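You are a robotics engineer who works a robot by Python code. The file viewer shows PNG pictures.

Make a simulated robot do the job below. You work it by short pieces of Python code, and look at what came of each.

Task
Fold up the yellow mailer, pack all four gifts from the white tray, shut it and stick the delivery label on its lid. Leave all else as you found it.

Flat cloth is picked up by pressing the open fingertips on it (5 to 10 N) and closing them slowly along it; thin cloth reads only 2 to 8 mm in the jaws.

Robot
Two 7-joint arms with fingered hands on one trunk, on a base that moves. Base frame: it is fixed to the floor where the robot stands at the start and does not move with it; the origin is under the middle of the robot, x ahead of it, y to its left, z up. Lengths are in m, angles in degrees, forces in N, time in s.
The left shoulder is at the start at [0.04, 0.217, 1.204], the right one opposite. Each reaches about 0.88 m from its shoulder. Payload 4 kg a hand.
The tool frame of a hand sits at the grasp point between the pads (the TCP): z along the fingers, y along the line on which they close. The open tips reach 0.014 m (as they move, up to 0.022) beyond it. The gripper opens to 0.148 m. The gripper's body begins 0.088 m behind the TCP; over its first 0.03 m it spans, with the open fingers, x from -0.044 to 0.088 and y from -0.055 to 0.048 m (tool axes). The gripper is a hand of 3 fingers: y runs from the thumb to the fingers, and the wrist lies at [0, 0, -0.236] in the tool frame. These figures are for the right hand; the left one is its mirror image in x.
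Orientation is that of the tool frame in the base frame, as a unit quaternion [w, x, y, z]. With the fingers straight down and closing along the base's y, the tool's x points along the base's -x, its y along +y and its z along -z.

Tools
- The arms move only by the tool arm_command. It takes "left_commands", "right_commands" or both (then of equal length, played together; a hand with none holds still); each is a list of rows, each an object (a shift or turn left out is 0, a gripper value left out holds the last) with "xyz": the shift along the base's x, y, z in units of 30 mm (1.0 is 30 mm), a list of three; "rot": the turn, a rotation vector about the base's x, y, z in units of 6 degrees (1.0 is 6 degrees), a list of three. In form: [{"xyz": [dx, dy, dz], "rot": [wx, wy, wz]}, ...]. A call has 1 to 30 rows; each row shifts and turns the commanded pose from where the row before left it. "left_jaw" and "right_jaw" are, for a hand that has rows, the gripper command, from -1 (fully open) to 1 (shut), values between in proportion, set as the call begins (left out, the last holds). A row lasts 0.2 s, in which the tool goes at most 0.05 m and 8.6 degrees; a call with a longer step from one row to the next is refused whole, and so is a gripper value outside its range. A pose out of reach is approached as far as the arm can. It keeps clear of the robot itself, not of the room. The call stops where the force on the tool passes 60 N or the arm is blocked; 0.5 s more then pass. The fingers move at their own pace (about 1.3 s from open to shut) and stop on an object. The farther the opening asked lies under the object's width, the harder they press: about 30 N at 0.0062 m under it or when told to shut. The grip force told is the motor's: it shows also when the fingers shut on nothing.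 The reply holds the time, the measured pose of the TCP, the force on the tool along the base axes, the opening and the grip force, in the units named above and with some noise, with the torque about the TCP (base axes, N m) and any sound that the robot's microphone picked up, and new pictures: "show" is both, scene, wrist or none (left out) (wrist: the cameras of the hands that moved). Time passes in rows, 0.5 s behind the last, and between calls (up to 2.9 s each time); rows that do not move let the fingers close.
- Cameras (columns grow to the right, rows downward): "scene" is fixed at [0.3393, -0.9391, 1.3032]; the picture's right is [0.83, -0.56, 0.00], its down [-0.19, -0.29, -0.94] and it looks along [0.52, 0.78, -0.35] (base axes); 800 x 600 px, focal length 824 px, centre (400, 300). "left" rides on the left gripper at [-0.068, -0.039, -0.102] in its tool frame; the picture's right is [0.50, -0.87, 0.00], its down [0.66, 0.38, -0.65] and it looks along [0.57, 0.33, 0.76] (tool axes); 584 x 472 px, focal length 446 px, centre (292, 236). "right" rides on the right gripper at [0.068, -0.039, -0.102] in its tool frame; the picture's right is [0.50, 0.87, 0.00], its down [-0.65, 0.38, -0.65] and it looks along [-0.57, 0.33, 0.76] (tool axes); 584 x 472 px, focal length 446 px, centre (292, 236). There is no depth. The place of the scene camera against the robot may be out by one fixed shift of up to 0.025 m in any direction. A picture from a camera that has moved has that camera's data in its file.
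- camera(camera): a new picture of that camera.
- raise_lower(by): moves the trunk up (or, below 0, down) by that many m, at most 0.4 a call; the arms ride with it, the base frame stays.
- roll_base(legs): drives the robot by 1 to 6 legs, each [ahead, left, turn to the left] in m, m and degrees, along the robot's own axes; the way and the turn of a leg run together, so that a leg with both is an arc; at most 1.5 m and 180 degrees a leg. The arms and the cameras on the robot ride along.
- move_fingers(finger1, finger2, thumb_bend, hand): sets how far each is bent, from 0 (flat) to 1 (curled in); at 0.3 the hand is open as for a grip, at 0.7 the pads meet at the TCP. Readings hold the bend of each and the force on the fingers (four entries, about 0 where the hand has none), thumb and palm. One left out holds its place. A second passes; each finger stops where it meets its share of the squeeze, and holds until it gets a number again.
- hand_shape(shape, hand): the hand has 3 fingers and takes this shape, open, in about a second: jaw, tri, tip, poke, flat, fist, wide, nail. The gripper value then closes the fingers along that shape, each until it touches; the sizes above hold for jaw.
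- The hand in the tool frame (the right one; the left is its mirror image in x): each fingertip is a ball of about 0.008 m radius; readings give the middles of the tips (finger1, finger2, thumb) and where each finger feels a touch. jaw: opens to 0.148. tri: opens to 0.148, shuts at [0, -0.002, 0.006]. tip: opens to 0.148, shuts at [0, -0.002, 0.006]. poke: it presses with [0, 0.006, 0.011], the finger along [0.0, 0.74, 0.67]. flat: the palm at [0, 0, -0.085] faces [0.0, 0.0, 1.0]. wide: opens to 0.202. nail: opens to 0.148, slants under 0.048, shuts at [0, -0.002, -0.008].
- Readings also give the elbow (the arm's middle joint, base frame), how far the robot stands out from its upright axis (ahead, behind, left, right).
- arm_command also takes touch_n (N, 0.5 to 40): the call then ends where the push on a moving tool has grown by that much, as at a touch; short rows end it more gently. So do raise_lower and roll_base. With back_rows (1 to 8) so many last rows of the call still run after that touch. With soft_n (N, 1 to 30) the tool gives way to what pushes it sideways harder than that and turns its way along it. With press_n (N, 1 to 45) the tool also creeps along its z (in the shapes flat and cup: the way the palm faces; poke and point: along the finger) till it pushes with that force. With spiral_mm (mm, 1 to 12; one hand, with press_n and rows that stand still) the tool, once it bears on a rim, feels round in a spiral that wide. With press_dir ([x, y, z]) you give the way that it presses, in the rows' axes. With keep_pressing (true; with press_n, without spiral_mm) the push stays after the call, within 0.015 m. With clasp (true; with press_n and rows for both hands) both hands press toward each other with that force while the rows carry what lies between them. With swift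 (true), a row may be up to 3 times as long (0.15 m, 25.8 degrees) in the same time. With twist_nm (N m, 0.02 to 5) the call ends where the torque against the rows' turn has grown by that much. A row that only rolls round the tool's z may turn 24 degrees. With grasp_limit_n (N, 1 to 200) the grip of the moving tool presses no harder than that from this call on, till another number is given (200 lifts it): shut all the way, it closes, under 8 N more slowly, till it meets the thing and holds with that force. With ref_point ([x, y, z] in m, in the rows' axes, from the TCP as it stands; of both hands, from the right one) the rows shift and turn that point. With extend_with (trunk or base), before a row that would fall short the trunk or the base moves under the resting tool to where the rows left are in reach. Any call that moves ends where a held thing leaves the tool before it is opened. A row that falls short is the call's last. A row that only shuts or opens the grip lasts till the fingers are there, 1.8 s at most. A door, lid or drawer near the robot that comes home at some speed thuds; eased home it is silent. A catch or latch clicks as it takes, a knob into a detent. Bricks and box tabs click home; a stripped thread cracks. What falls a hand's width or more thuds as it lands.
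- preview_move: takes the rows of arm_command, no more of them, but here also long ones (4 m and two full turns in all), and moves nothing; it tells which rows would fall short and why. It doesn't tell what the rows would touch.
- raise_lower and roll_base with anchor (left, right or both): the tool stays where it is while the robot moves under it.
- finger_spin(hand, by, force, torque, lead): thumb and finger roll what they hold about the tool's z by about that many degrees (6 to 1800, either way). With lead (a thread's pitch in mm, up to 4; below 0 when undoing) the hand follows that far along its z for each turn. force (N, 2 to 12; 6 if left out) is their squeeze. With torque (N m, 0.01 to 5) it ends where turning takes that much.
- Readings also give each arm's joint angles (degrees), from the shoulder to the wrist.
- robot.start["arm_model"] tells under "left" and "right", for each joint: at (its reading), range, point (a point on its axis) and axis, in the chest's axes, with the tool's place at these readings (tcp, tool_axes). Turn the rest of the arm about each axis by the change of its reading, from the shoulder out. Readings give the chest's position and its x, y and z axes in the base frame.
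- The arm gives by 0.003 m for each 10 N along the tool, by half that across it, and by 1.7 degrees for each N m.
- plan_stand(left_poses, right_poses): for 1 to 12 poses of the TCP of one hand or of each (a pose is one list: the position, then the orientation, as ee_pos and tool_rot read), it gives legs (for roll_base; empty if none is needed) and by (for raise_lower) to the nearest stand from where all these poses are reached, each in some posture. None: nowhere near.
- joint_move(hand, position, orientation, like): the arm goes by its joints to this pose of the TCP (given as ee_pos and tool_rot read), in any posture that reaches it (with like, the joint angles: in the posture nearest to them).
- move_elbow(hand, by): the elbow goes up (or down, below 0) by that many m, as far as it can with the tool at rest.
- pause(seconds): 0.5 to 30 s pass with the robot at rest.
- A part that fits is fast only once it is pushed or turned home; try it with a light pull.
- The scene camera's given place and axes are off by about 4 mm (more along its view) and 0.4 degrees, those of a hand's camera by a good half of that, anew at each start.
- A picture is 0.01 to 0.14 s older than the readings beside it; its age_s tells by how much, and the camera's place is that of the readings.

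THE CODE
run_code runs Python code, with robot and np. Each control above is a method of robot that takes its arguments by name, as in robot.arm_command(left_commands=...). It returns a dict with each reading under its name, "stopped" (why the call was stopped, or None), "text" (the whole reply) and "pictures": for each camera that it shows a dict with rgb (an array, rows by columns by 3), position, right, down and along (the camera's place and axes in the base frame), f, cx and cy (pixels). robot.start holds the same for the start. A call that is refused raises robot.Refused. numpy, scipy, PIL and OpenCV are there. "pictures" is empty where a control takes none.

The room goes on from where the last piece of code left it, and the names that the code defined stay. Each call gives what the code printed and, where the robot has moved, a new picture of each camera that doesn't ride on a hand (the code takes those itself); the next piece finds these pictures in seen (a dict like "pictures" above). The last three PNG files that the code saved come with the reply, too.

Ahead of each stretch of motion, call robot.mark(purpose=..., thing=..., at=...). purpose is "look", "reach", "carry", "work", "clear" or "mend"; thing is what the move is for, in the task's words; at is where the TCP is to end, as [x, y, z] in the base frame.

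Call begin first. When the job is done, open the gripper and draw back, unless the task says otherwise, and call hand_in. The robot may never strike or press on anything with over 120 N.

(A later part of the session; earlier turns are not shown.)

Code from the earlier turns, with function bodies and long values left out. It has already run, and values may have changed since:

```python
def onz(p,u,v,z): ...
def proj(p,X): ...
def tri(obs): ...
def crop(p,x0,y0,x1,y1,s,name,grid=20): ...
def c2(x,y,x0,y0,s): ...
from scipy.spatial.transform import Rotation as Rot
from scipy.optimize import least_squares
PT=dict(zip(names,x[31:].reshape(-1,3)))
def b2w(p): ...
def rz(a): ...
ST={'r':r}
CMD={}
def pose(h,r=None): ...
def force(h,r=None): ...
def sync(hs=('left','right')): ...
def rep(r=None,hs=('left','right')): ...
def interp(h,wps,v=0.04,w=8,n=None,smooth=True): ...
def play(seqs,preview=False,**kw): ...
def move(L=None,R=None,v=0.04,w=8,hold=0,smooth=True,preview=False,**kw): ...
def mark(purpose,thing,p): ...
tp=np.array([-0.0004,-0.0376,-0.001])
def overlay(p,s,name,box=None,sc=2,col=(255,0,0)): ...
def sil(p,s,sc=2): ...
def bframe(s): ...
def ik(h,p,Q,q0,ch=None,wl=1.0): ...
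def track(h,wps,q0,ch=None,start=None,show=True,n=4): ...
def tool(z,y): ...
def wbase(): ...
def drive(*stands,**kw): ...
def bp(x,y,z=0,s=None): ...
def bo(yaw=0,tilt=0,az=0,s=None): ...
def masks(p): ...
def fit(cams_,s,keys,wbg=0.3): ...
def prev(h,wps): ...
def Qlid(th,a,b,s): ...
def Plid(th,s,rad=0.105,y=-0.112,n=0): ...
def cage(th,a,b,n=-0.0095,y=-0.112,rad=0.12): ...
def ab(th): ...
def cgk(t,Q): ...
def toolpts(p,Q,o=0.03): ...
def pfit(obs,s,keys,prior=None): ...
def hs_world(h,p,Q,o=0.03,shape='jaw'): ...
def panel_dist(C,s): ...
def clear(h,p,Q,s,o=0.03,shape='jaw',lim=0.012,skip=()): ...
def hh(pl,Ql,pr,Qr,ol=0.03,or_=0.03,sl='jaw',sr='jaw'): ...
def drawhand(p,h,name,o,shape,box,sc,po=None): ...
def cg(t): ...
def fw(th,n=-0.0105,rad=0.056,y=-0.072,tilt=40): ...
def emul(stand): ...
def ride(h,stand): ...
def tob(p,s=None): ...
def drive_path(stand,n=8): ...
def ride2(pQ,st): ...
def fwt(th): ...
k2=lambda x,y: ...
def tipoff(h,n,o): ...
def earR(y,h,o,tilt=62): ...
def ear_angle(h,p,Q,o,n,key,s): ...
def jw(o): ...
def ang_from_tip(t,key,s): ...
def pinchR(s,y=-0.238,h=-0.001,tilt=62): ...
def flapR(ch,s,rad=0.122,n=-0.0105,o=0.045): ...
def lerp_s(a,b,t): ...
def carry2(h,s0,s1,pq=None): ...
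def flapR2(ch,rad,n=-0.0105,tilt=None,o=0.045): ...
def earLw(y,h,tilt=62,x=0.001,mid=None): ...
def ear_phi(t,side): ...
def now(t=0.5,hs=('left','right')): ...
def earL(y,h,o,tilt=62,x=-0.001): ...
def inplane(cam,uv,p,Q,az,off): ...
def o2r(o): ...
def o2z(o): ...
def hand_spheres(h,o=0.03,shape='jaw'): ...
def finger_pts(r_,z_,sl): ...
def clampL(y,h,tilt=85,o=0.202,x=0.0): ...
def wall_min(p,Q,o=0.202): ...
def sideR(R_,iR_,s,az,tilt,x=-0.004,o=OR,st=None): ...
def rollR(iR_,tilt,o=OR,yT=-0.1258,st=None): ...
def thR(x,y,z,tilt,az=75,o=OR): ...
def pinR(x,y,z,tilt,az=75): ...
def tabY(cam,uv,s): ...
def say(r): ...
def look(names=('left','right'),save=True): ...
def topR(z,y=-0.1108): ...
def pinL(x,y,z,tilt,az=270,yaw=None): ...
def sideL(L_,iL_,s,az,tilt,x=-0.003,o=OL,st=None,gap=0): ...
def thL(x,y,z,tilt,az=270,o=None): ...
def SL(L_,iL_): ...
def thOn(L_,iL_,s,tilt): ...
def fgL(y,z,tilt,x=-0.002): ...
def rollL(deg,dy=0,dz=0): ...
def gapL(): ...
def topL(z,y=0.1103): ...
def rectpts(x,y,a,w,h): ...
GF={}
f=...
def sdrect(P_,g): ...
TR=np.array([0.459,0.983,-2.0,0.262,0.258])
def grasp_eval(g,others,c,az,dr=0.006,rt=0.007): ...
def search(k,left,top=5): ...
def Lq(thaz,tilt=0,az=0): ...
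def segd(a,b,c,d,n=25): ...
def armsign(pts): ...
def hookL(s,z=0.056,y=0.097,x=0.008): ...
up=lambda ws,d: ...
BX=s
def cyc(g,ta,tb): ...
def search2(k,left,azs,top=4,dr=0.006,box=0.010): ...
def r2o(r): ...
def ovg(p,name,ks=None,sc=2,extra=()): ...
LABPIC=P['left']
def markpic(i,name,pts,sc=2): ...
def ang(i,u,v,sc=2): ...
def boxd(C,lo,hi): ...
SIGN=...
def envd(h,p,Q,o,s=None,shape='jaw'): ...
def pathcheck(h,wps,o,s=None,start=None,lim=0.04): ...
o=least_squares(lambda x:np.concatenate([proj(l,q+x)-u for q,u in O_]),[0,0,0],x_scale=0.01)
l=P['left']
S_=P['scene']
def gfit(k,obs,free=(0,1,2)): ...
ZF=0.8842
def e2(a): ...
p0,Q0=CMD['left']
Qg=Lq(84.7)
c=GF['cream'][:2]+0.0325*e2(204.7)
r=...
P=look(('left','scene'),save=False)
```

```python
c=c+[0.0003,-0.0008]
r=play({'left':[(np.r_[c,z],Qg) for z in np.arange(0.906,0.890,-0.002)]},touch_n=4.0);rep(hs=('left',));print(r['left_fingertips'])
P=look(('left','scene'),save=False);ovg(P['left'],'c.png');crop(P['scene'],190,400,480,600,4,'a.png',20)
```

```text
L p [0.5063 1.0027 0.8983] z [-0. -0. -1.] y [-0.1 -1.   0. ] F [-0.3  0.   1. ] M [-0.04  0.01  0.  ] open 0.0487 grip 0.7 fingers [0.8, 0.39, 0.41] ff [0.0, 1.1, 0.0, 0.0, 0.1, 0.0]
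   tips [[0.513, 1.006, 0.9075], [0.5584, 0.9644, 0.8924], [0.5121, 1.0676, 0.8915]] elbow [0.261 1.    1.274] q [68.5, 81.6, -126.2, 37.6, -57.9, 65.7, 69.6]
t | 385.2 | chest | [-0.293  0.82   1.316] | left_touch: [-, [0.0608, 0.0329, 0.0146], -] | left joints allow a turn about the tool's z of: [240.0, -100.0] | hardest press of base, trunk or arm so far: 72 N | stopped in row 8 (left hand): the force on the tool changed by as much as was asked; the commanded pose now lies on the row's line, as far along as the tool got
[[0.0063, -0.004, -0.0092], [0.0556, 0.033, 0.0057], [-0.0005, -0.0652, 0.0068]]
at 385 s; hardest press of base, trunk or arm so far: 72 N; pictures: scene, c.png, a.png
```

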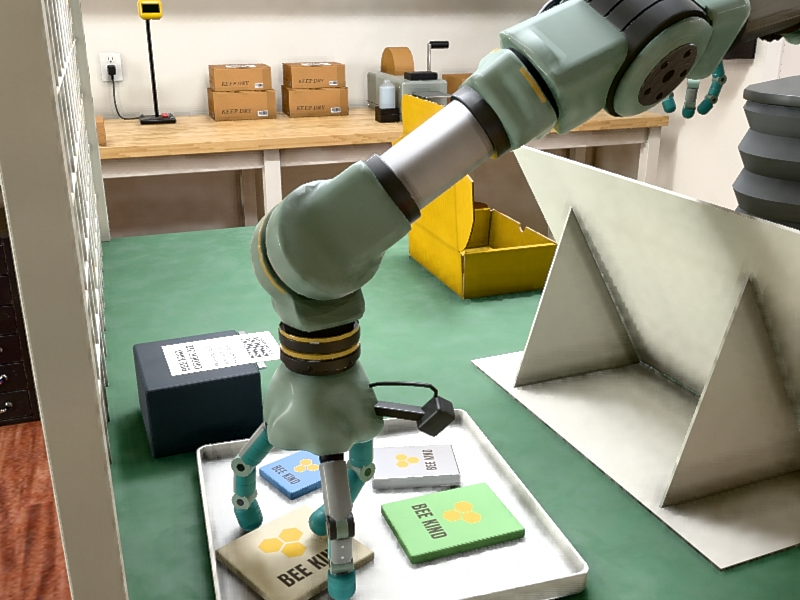

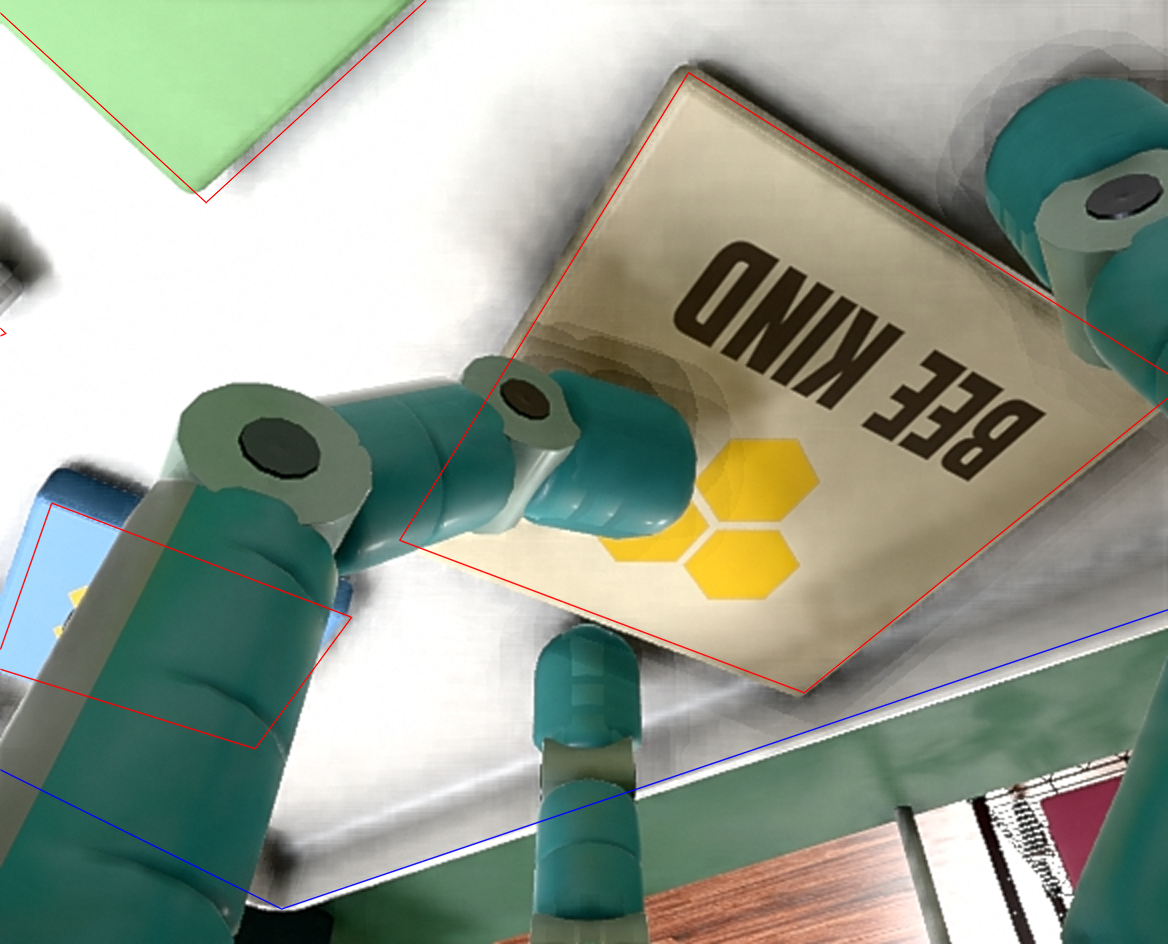

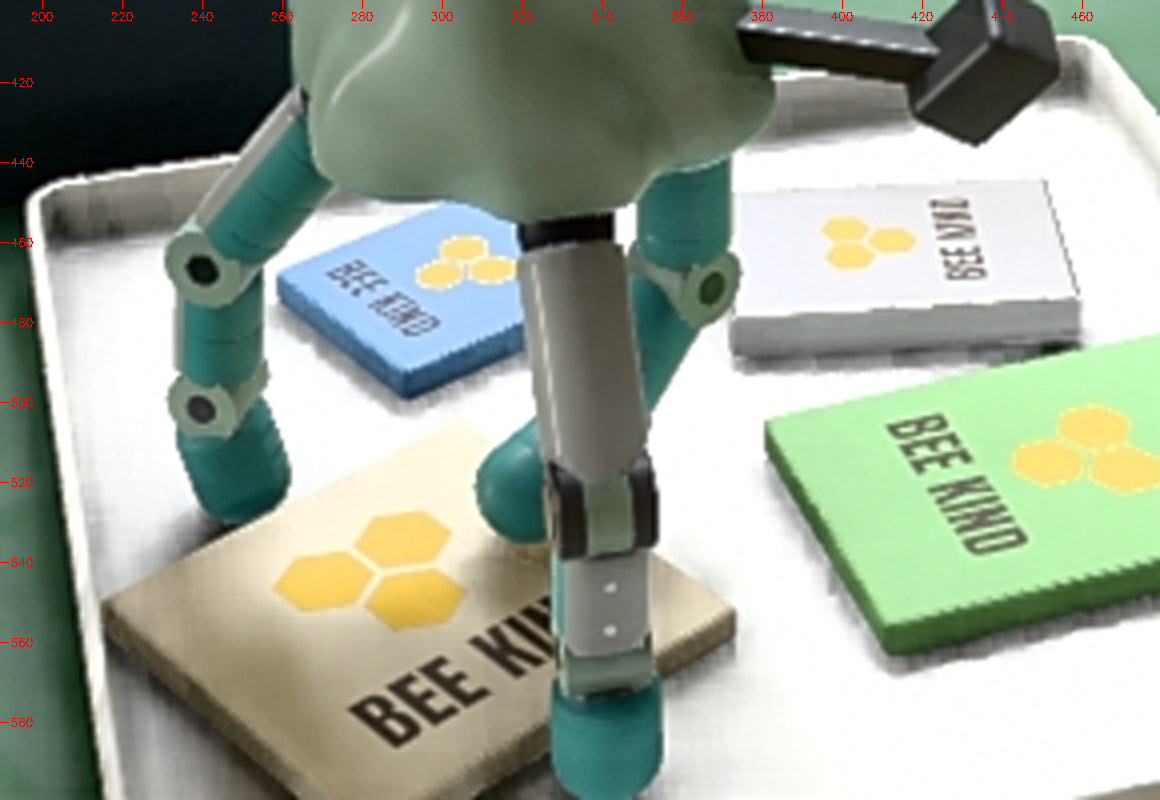

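```python
mark('work','cream gift',pose('left')[0])
p0,Q0=CMD['left']
r=play({'left':[(p0-[0,0,0.0013],Q0)]});print(force('left'),r['left_finger forces'])
r=ST['r']=robot.move_fingers(finger2=0.435,thumb_bend=0.455,hand='left');rep(hs=('left',));print(r['left_fingertips'])
P=look(('left','scene'),save=False);ovg(P['left'],'c.png');crop(P['scene'],190,400,480,600,4,'a.png',20)
```

```text
[-0.0961 -0.4368  2.    ] [0.1, 2.1, 0.0, 0.0, 0.0, 0.0]
L p [0.507  1.0046 0.8977] z [ 0. -0. -1.] y [-0.09 -1.    0.  ] F [0.4 0.4 3.6] M [ 0.03 -0.08 -0.01] open 0.0366 grip 6.1 fingers [0.8, 0.4, 0.44] ff [0.1, 5.1, 0.1, 0.0, 6.2, 0.1]
   tips [[0.5137, 1.008, 0.9069], [0.5585, 0.9669, 0.892], [0.5122, 1.0575, 0.8915]] elbow [0.26  1.003 1.274] q [68.5, 81.8, -126.2, 38.0, -58.0, 65.4, 69.9]
t | 387.1 | chest | [-0.294  0.82   1.316] | left_mean force: [-0.26, 0.12, 2.77] | left_touch: [-, [0.0544, 0.0287, 0.008], [0.0019, -0.0502, 0.009]] | right_mean force: [0.21, -0.28, -0.1] | hardest press of base, trunk or arm so far: 72 N
[[0.0063, -0.004, -0.0092], [0.0548, 0.0327, 0.0058], [0.0001, -0.0532, 0.0061]]
at 387 s; hardest press of base, trunk or arm so far: 72 N; pictures: scene, c.png, a.png
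```

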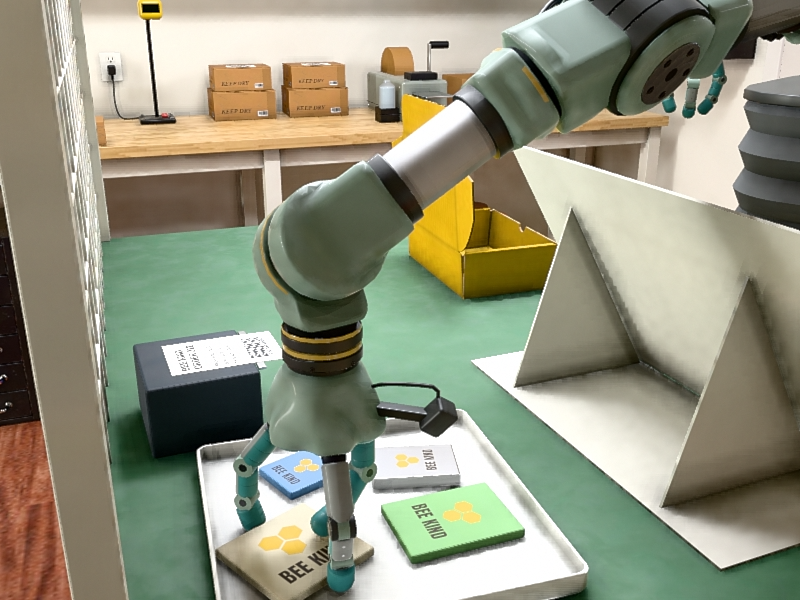

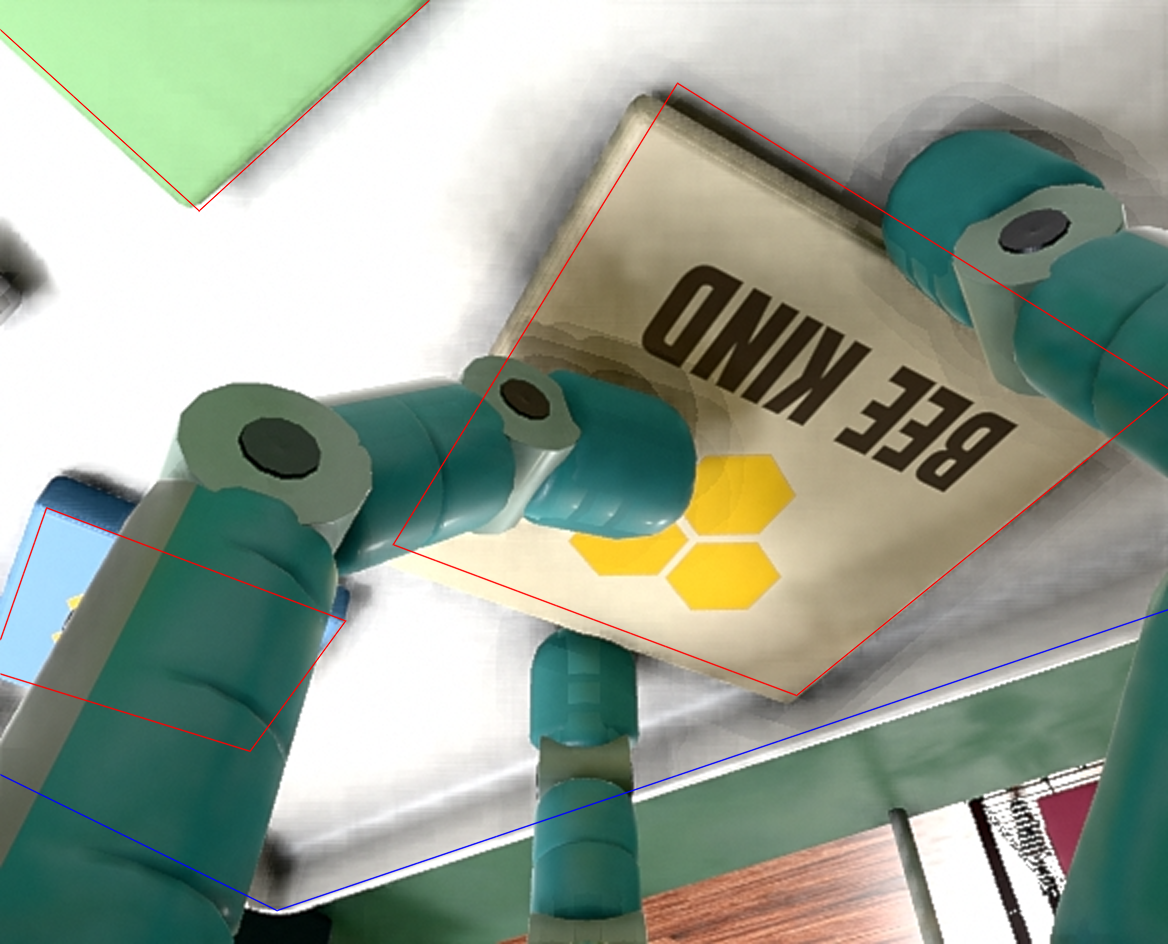

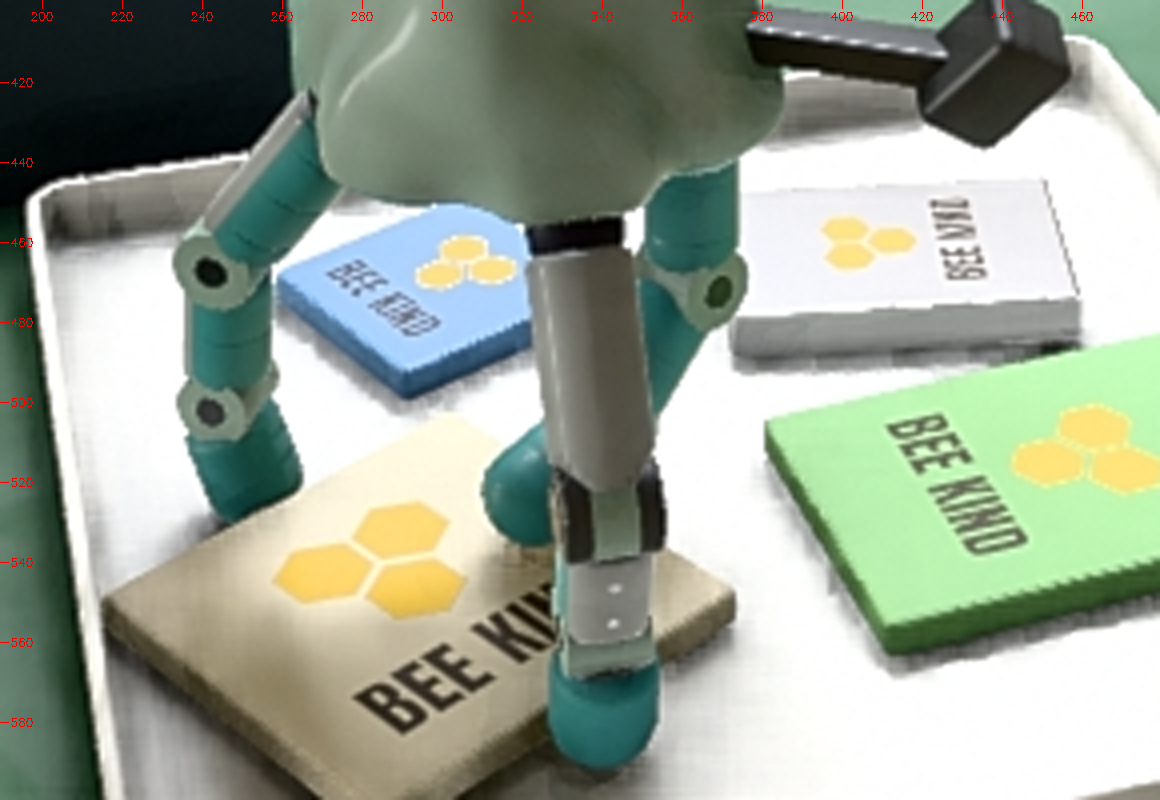

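```python
p0,Q0=CMD['left']
mark('carry','cream gift',bp(0,0,0.02))
r=play({'left':[(p0+[-0.0002*i,0,z],Q0) for i,z in enumerate((0.002,0.005,0.009,0.014,0.014))]});rep(hs=('left',));print(r['left_fingertips'])
P=look(('left','scene'),save=False);ovg(P['left'],'c.png');crop(P['scene'],190,400,480,600,4,'a.png',20)
```

```text
L p [0.5056 1.0035 0.9118] z [-0. -0. -1.] y [-0.09 -1.    0.  ] F [ 0.5  0.  -0.1] M [ 0.    0.   -0.04] open 0.0364 grip 3.7 fingers [0.8, 0.4, 0.44] ff [0.1, 3.5, 0.1, 0.0, 3.6, 0.0]
   tips [[0.5123, 1.0069, 0.921], [0.557, 0.9658, 0.9058], [0.5106, 1.0559, 0.9052]] elbow [0.26  1.012 1.283] q [73.9, 84.4, -126.0, 41.6, -65.3, 67.0, 72.7]
t | 388.6 | chest | [-0.293  0.82   1.316] | left_touch: [-, [0.0518, 0.0283, 0.0072], [0.0029, -0.0472, 0.0067]] | left joints allow a turn about the tool's z of: [240.0, -100.0] | hardest press of base, trunk or arm so far: 72 N
[[0.0063, -0.004, -0.0092], [0.0548, 0.0327, 0.0058], [0.0001, -0.0526, 0.0066]]
at 389 s; hardest press of base, trunk or arm so far: 72 N; pictures: scene, c.png, a.png
```

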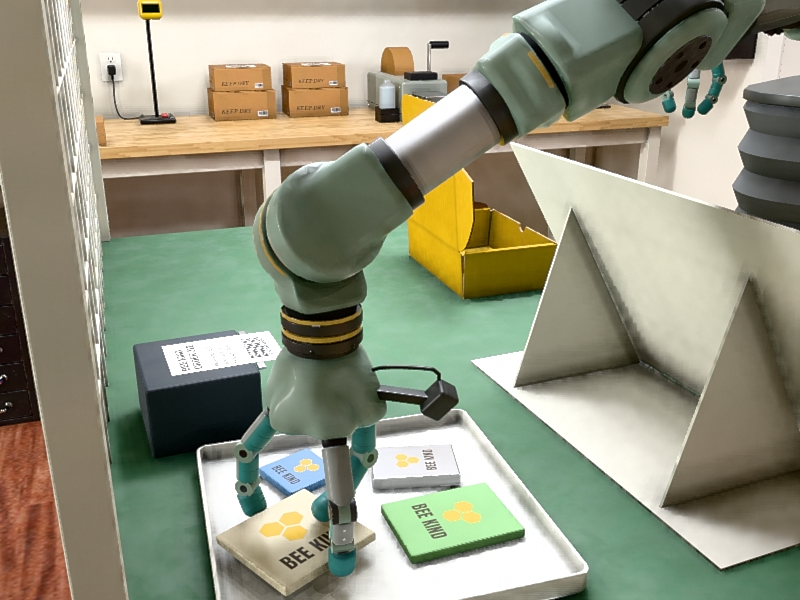

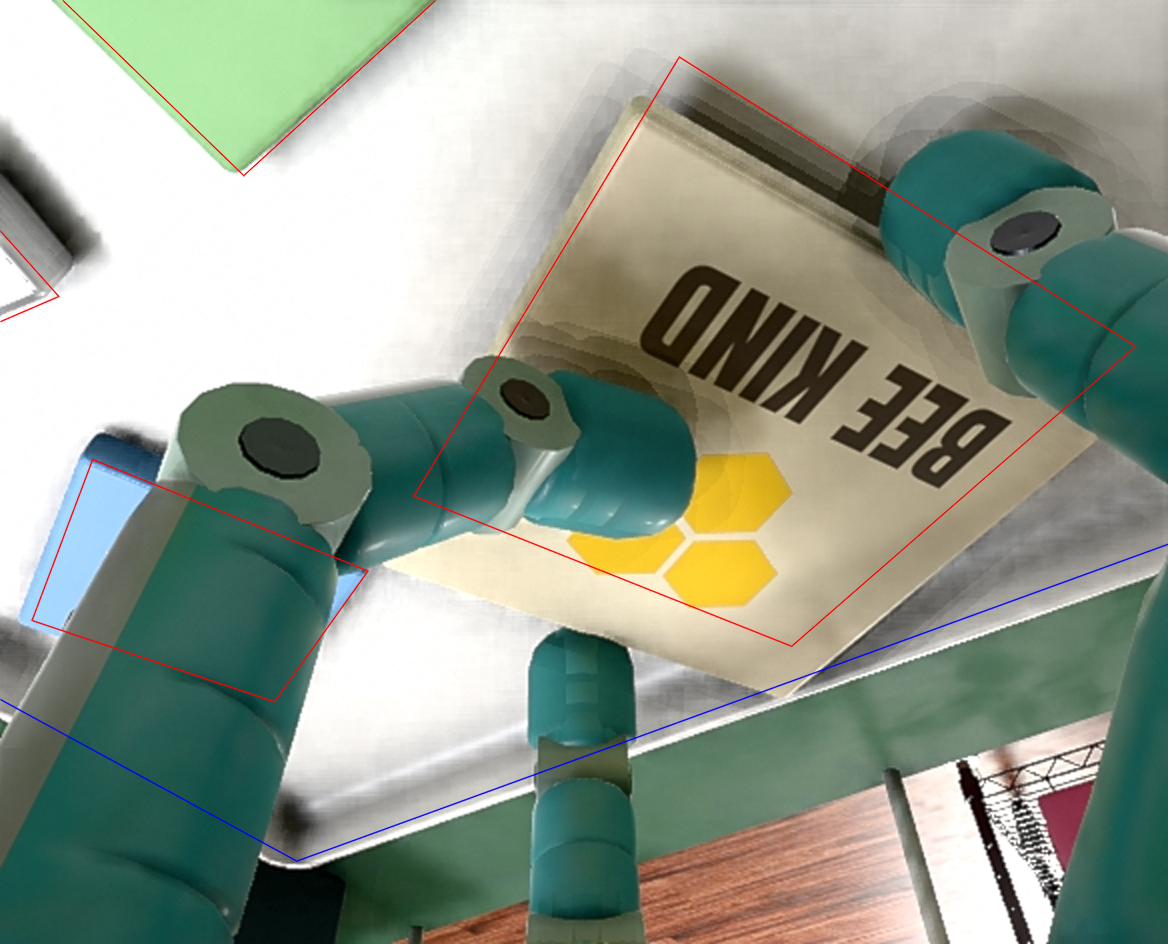

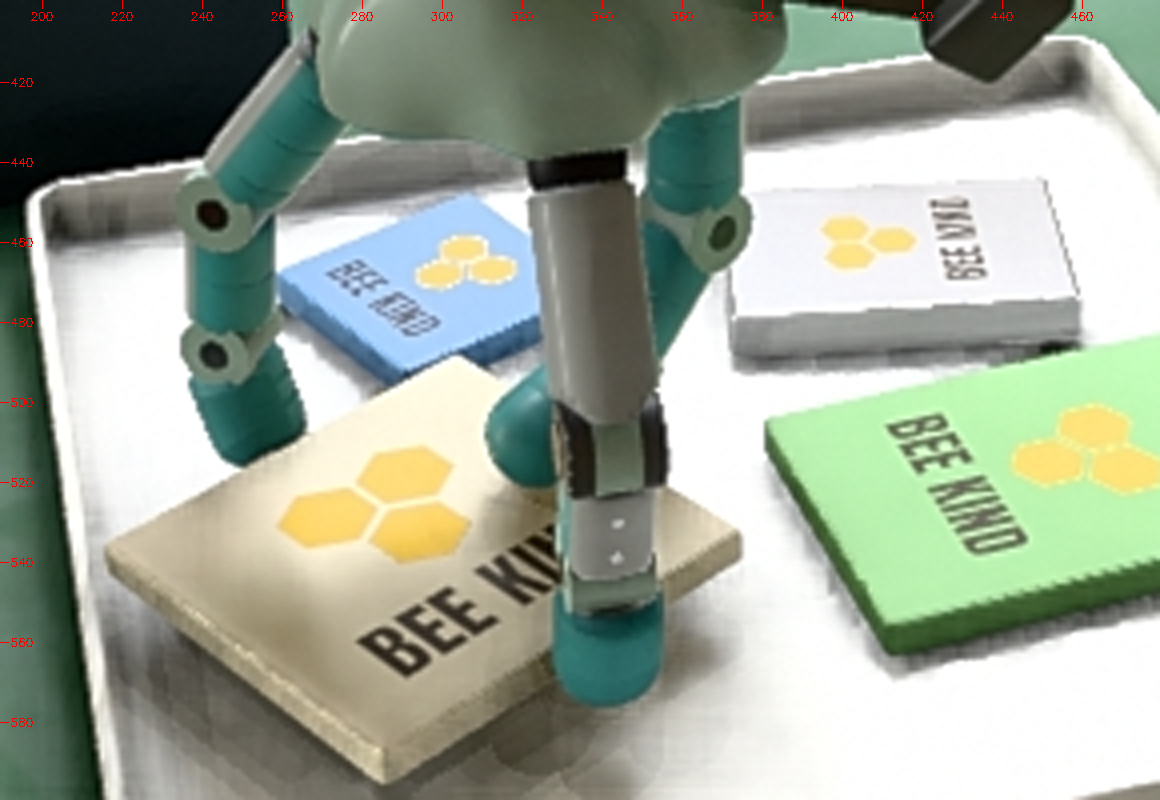

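```python
l=P['left'];p0,Q0=pose('left')
zt=p0[2]-0.0068
q=np.array([onz(l,*c2(*u,0,0,2),zt) for u in[(641,108),(789,698),(385,566)]]);print(q.round(4),np.linalg.norm(q[0]-q[2]),np.linalg.norm(q[1]-q[2]))
cc=(q[0]+q[1])/2;d=q[1]-q[2];ya=np.degrees(np.arctan2(d[1],d[0]));print(cc-p0,ya)
HELD=dict(c=Q0.T@(cc-p0),R=Q0.T@rz(ya),w=0.0892,h=0.0892,t=0.0066)
def heldpts(p,Q):
    g=np.array([[x*HELD['w']/2,y*HELD['h']/2,-HELD['t']] for x in np.linspace(-1,1,7) for y in np.linspace(-1,1,7)]);return p+(HELD['c']+g@HELD['R'].T)@Q.T
_hs=hand_spheres
def smooth(wps,it=2):
    A=np.array([[*p,a] for p,a in wps],float)
    for _ in range(it): A=np.r_[A[:1],np.stack([0.75*A[:-1]+0.25*A[1:],0.25*A[:-1]+0.75*A[1:]],1).reshape(-1,4)[1:-1],A[-1:]]
    return [(a[:3],Lq(a[3])) for a in A[1:]]
def thaz(h='left'): y=-CMD[h][1][:,1];return np.degrees(np.arctan2(y[1],y[0]))
def heldcheck(wps):
    w={}
    for p,Q in interp('left',wps,0.015,8):
        C=heldpts(p,Q);d={'printer':boxd(C,[0.45,0.69,0.88],[0.62,0.835,0.957]).min(),'sign':np.linalg.norm(C[:,None]-SIGN[None],axis=2).min(),**{k:x.min() for k,x in panel_dist(C,BX).items() if k!='base'}}
        for k,x in d.items():
            if x<w.get(k,(9,))[0]: w[k]=(x,p.round(2))
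    print('held:',' | '.join(f'{k} {d*1000:.0f} {p}' for k,(d,p) in w.items() if d<0.04))
def place_pose(xy,yaw,ztop):
    Q=bframe(BX)[:3,:3]@rz(yaw)@HELD['R'].T;return bp(*xy,ztop)-Q@HELD['c'],Q
pp,Qp=place_pose((0.017,0),0,0.0066);a1=np.degrees(np.arctan2(-Qp[1,1],-Qp[0,1]));print(pp,a1)
def topath(p0,a0,pp,a1,zend):
    f=lambda t:a0+(a1-a0)*t
    return smooth([(p0,a0),((p0[0]-0.01,p0[1]-0.01,0.985),a0),((0.385,0.80,1.035),f(.25)),((0.325,0.675,1.095),f(.45)),((0.265,0.612,1.18),f(.6)),((0.14,0.60,1.18),f(.75)),((0.05,0.53,1.15),f(.9)),((pp[0]-0.025,pp[1]+0.01,1.07),a1),((pp[0]-0.004,pp[1],0.98),a1),((pp[0],pp[1],zend),a1)])
sync(('left',));WC=topath(CMD['left'][0],thaz(),pp,a1,0.925)
pathcheck('left',WC,[0.0,0.11,0.10],lim=0.06);heldcheck(WC);print(interp('left',WC,0.035,8,0));prev('left',interp('left',WC,0.05,8,28))
```

```text
[[0.4746 1.0331 0.905 ]
 [0.592  0.9929 0.905 ]
 [0.5148 0.9525 0.905 ]] 0.09003130480118501 0.08712553027642327
[ 0.0277  0.0095 -0.0068] 27.62874686223357
[0.0851 0.399  0.8954] 57.3796375395627
left shelf 48 wrist [0.35 0.74 1.07] | printer 43 f2tip [0.43 0.89 1.01] | sign 49 thtip [0.19 0.61 1.18] | box 20 f12 [0.09 0.4  0.92]
held: B 14 [0.09 0.4  0.92] | lid 19 [0.08 0.4  0.96] | tuck 35 [0.09 0.56 1.16]
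32
every row is in reach
left fingertips at the last pose, as now bent (base frame): [[1.137, 0.042, 0.933], [1.131, 0.102, 0.918], [1.107, 0.004, 0.917]]
at 389 s; hardest press of base, trunk or arm so far: 72 N; pictures: scene
```

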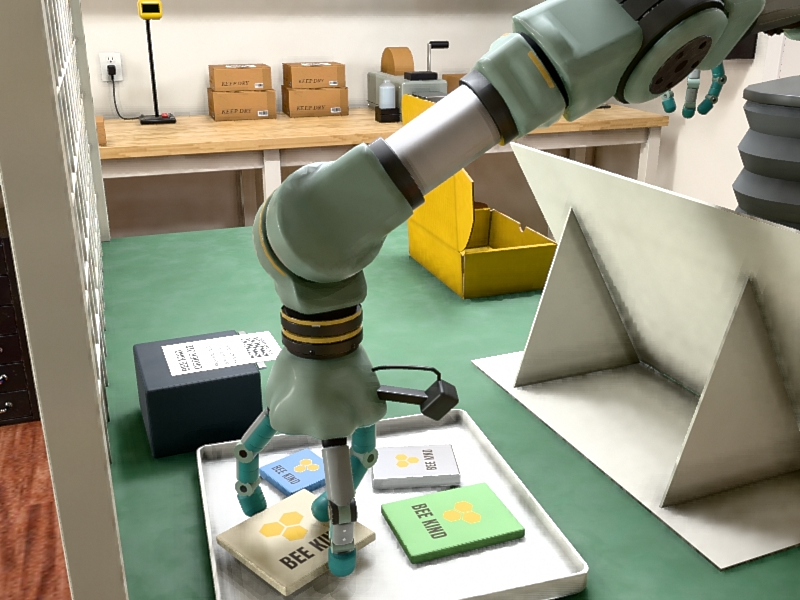

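```python
seq=interp('left',WC,0.036,8);k=max(i for i,(p,Q) in enumerate(seq) if p[2]>0.995)+1;print(len(seq),k)
WC1=[w for w in WC if w[0][2]>1.03 or w[0][1]>0.6]+[(np.array([pp[0]-0.008,pp[1]+0.002,1.0]),Qp)]
mark('carry','cream gift',pp)
r=play({'left':interp('left',WC1,0.036,8,30)});rep(hs=('left',))
P=look(('left','scene'),save=False);overlay(P['left'],BX,'c.png',None,2)
```

```text
31 28
L p [0.3909 0.8086 1.0353] z [ 0.01  0.   -1.  ] y [-0.2  -0.98 -0.  ] F [ 0.   0.  -0.3] M [ 0.02  0.   -0.02] open 0.0382 grip 0.0 fingers [0.8, 0.43, 0.45] ff [0.0, 0.0, 0.0, 0.0, 0.0, 0.0]
   tips [[0.3979, 0.8112, 1.0445], [0.4349, 0.7697, 1.029], [0.4023, 0.861, 1.0295]] elbow [0.241 1.051 1.313] q [87.6, 92.6, -95.9, 95.5, -120.9, 97.9, 113.4]
t | 391.0 | chest | [-0.295  0.82   1.317] | left joints allow a turn about the tool's z of: [280.0, -60.0] | heard: thud | hardest press of base, trunk or arm so far: 72 N | stopped in row 11 (left hand): the held thing left the tool; the commanded pose is now the measured one
at 391 s; hardest press of base, trunk or arm so far: 72 N; pictures: scene, c.png
```

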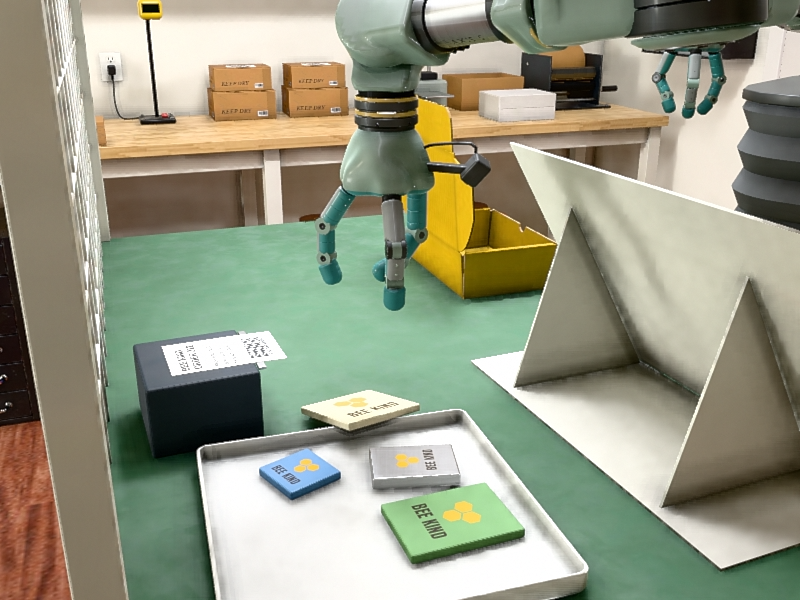

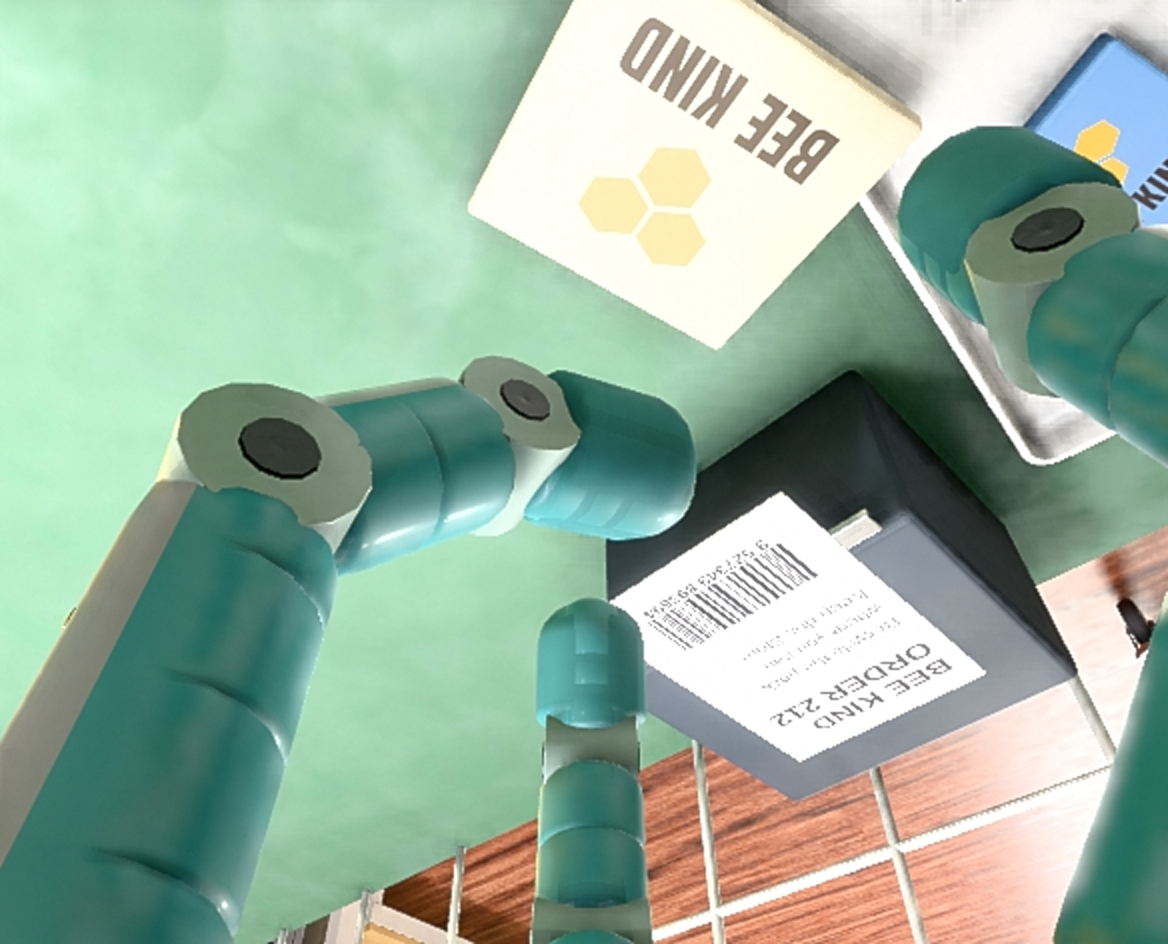

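```python
l=P['left'];S_=P['scene'];LABPIC2=l
ims=[look(('scene',),save=False)['scene'] for _ in range(4)]
avg=np.mean([i['rgb'].astype(float) for i in ims],0).clip(0,255).astype(np.uint8)
crop(avg,290,375,440,445,8,'a.png',10);crop(l,220,0,500,200,4,'b.png',20)
now(0.5,('left',))
P2=look(('left','scene'),save=False);crop(P2['scene'],290,375,440,445,8,'c.png',10)
```

```text
L p [0.3906 0.8095 1.0344] z [ 0.01  0.   -1.  ] y [-0.2  -0.98 -0.01] F [ 0.1  0.2 -0.1] M [ 0.01 -0.04  0.  ] open 0.0382 grip 0.1 fingers [0.8, 0.43, 0.44] ff [0.0, 0.0, 0.0, 0.0, 0.1, 0.0]
   tips [[0.3975, 0.8121, 1.0437], [0.4346, 0.7708, 1.0279], [0.4018, 0.862, 1.0288]] elbow [0.244 1.05  1.313] q [87.5, 92.6, -95.9, 95.3, -120.9, 97.8, 113.4]
t | 391.6 | chest | [-0.293  0.82   1.317] | left_mean force: [0.1, -0.21, -0.18] | right_mean force: [-0.1, 0.12, 0.3] | hardest press of base, trunk or arm so far: 72 N
at 392 s; hardest press of base, trunk or arm so far: 72 N; pictures: scene, a.png, b.png, c.png
```

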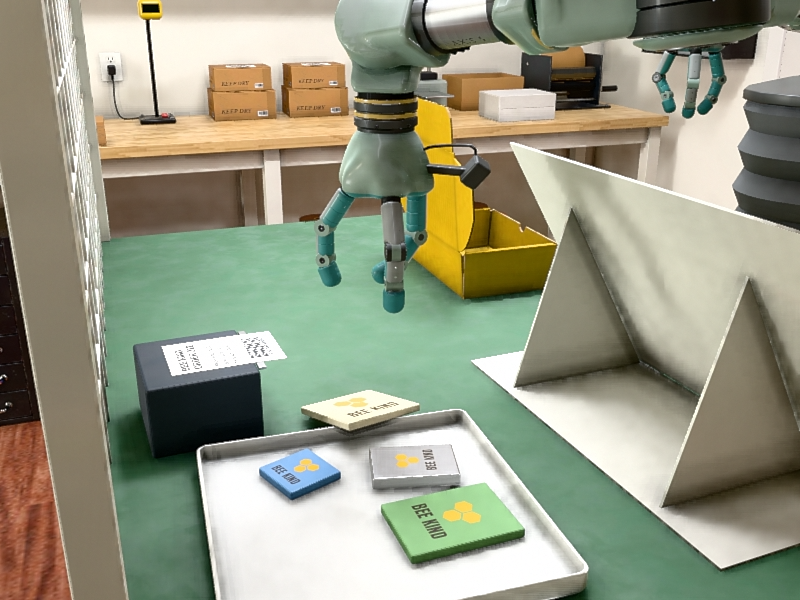

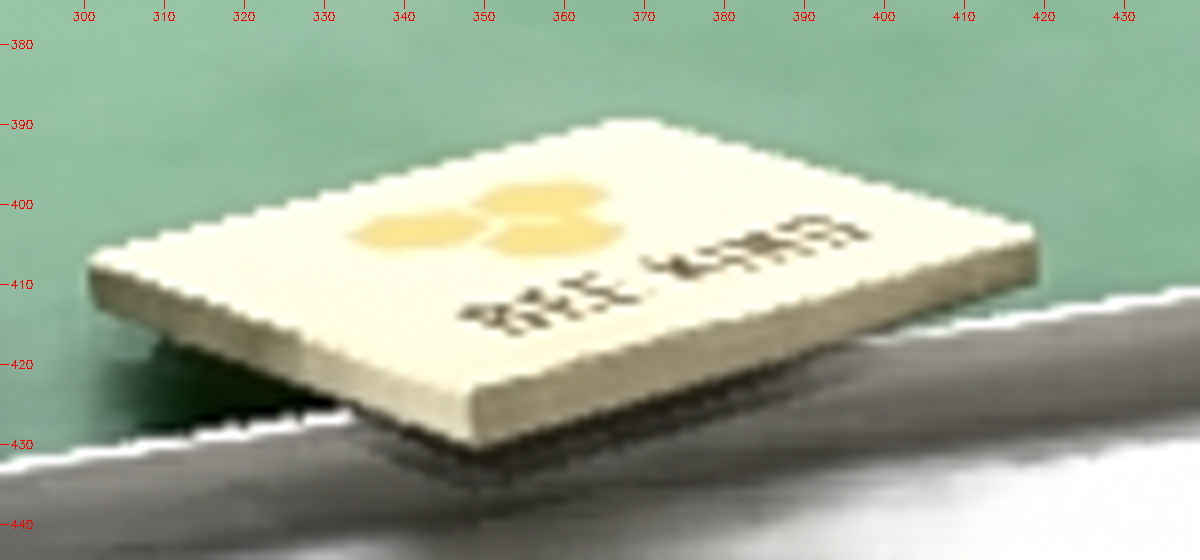

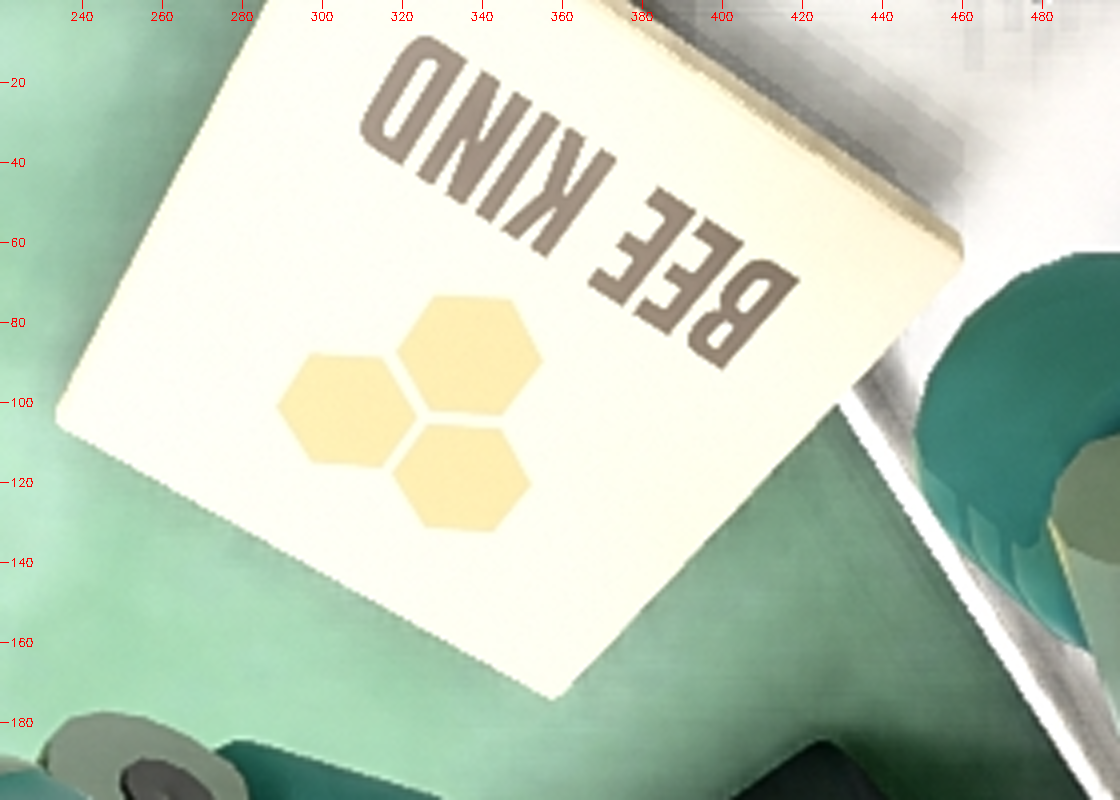

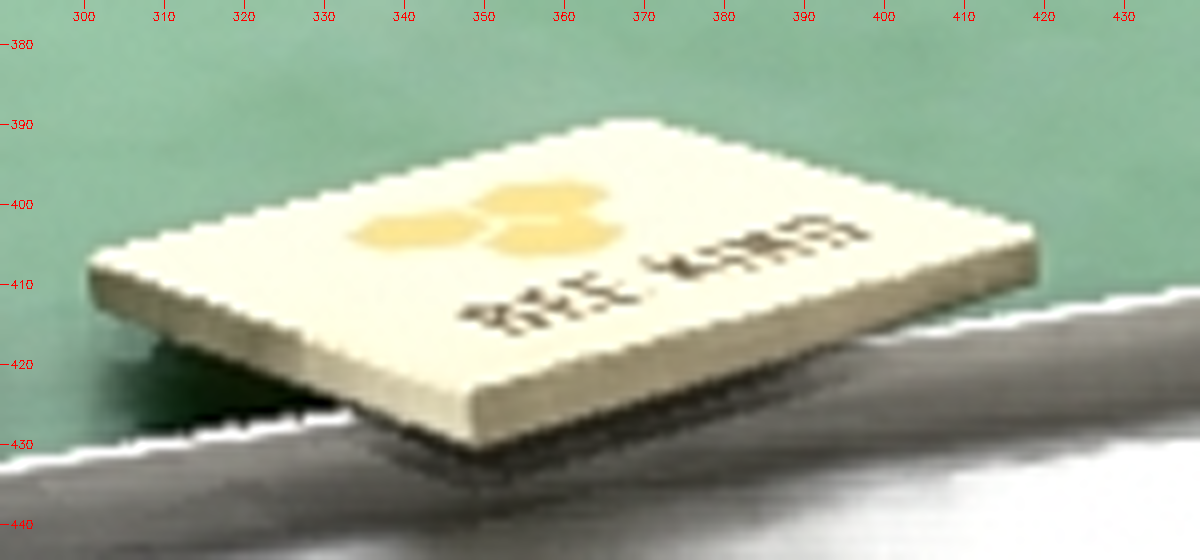

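```python
l=P['left'];S_=P['scene']
oL=[((-1,-1),c2(52,421,220,0,4)),((1,-1),c2(555,702,220,0,4)),((1,1),c2(963,262,220,0,4))]
oS=[((-1,-1),c2(637,113,290,375,8)),((1,-1),c2(86,262,290,375,8)),((1,1),c2(477,388,290,375,8)),((-1,1),c2(1041,233,290,375,8))]
for (k,u),(k2,v) in zip(oL,oS): print(k,tri([(l,u),(S_,v)]) if True else 0)
def tp(x,k,z=0): return x[:3]+Rot.from_rotvec(x[3:6]).as_matrix()@np.array([k[0]*x[6]/2,k[1]*x[6]/2,z])
def f(x): return np.r_[np.concatenate([proj(l,tp(x,k))-u for k,u in oL]),np.concatenate([proj(S_,tp(x,k)-[0.0012,0.002,0.001])-u for k,u in oS]),(x[6]-0.0895)*1000]
o=least_squares(f,[0.42,0.81,0.9,0.2,0,0.4,0.089],x_scale=[.01,.01,.01,.1,.1,.1,.01]);XC=o.x;print(XC.round(4),o.fun.round(1))
RC=Rot.from_rotvec(XC[3:6]).as_matrix();print(RC.round(3),np.degrees(np.arccos(RC[2,2])))
for k in[(-1,-1),(1,-1),(1,1),(-1,1),(0,-1),(0,1),(-1,0),(1,0)]: print(k,tp(XC,k).round(4),tp(XC,k,-0.0066).round(4))
print('rim',[onz(l,*c2(*u,220,0,4),0.903).round(4) for u in[(845,410),(1092,790)]])
```

```text
Traceback (most recent call last):
  File "code197", line 4, in <module>
    for (k,u),(k2,v) in zip(oL,oS): print(k,tri([(l,u),(S_,v)]) if True else 0)
                                            ~~~^^^^^^^^^^^^^^^^
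  File "code2", line 14, in tri
    for p,u,v in obs:
        ^^^^^
ValueError: not enough values to unpack (expected 3, got 2)
at 392 s; hardest press of base, trunk or arm so far: 72 N; pictures: none, as the robot has not moved
```

```python
def tp(x,k,z=0): return x[:3]+Rot.from_rotvec(x[3:6]).as_matrix()@np.array([k[0]*x[6]/2,k[1]*x[6]/2,z])
def f(x): return np.r_[np.concatenate([proj(l,tp(x,k))-u for k,u in oL]),np.concatenate([proj(S_,tp(x,k)-[0.0012,0.002,0.001])-u for k,u in oS]),(x[6]-0.0895)*1000]
o=least_squares(f,[0.42,0.81,0.9,0.2,0,0.4,0.089],x_scale=[.01,.01,.01,.1,.1,.1,.01]);XC=o.x;print(XC.round(4),o.fun.round(1))
RC=Rot.from_rotvec(XC[3:6]).as_matrix();print(RC.round(3),np.degrees(np.arccos(RC[2,2])))
for k in[(-1,-1),(1,-1),(1,1),(-1,1),(0,-1),(0,1),(-1,0),(1,0)]: print(k,tp(XC,k).round(4),tp(XC,k,-0.0066).round(4))
print('rim',[onz(l,*c2(*u,220,0,4),0.903).round(4) for u in[(845,410),(1092,790)]])
```

```text
[ 0.4219  0.8159  0.9001  0.2172 -0.0451  0.3327  0.089 ] [ 0.1  0.7 -0.5 -0.1  0.4  0.1  0.1  0.9  0.4 -0.3 -0.   0.3  0.6 -0.2 -0.5]
[[ 0.944 -0.329 -0.008]
 [ 0.319  0.922 -0.219]
 [ 0.08   0.204  0.976]] 12.652019402632035
(-1, -1) [0.3945 0.7607 0.8874] [0.3945 0.7621 0.881 ]
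(1, -1) [0.4786 0.7891 0.8945] [0.4786 0.7905 0.8881]
(1, 1) [0.4493 0.8712 0.9127] [0.4494 0.8726 0.9063]
(-1, 1) [0.3652 0.8428 0.9056] [0.3653 0.8442 0.8992]
(0, -1) [0.4365 0.7749 0.891 ] [0.4366 0.7763 0.8845]
(0, 1) [0.4073 0.857  0.9092] [0.4073 0.8584 0.9027]
(-1, 0) [0.3799 0.8017 0.8965] [0.3799 0.8032 0.8901]
(1, 0) [0.4639 0.8301 0.9036] [0.464  0.8316 0.8972]
rim [array([0.4618, 0.8496, 0.903 ]), array([0.545 , 0.8464, 0.903 ])]
at 392 s; hardest press of base, trunk or arm so far: 72 N; pictures: none, as the robot has not moved
```

```python
A_,B_=LABPIC,LABPIC2
h2=lambda u,v:c2(u,v,0,0,2)
def T(*obs):
    r_=tri([(p,*u) for p,u in obs]);return r_
pts={'labFL':((A_,h2(839,196)),(B_,h2(779,491))),'labFR':((A_,h2(699,383)),(B_,h2(610,599))),'labBR':((A_,h2(956,498)),(B_,h2(799,762))),
'prBotFL':((A_,h2(905,101)),(B_,h2(853,370))),'prTopBR':((A_,h2(967,549)),(B_,h2(794,800))),'lipL':((A_,h2(930,195)),(B_,h2(866,510))),'lipL2':((A_,h2(946,209)),(B_,h2(882,529)))}
LP={}
for k,v in pts.items(): LP[k]=T(*v);print(k,LP[k])
print('labBL',onz(B_,*h2(987,676),0.9545),'prTopFL',onz(B_,*h2(907,512),0.952),'prTopBL',onz(B_,*h2(1077,675),0.952),'prTopFR',onz(A_,*h2(747,455),0.952))
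print([b2w(np.r_[PT[k][:2],0.954]).round(4) for k in('lab1','lab2','lab3','lab4')])
crop(B_,290,170,560,410,4,'a.png',20);crop(A_,330,40,584,290,4,'b.png',20);crop(S_,120,315,300,465,6,'c.png',10)
```

```text
labFL (array([0.4903, 0.7941, 0.9553]), [[-1.5, 1.0], [1.7, -0.5]])
labFR (array([0.4988, 0.7195, 0.9474]), [[5.3, -3.5], [-6.5, 2.3]])
labBR (array([0.6075, 0.7248, 0.9568]), [[-1.3, 0.6], [1.3, -0.3]])
prBotFL (array([0.5196, 0.8175, 0.8878]), [[-1.2, 0.9], [1.3, -0.4]])
prTopBR (array([0.6358, 0.7049, 0.9529]), [[-1.0, 0.5], [1.0, -0.2]])
lipL (array([0.5147, 0.8075, 0.9531]), [[-1.5, 1.1], [1.6, -0.5]])
lipL2 (array([0.5195, 0.8079, 0.9576]), [[-0.7, 0.5], [0.7, -0.2]])
labBL [0.6079 0.7982 0.9545] prTopFL [0.524  0.8145 0.952 ] prTopBL [0.6317 0.8205 0.952 ] prTopFR [0.5292 0.7    0.952 ]
[array([0.4903, 0.7902, 0.954 ]), array([0.4943, 0.7148, 0.954 ]), array([0.6039, 0.7972, 0.954 ]), array([0.6082, 0.7203, 0.954 ])]
at 392 s; hardest press of base, trunk or arm so far: 72 N; pictures: a.png, b.png, c.png
```

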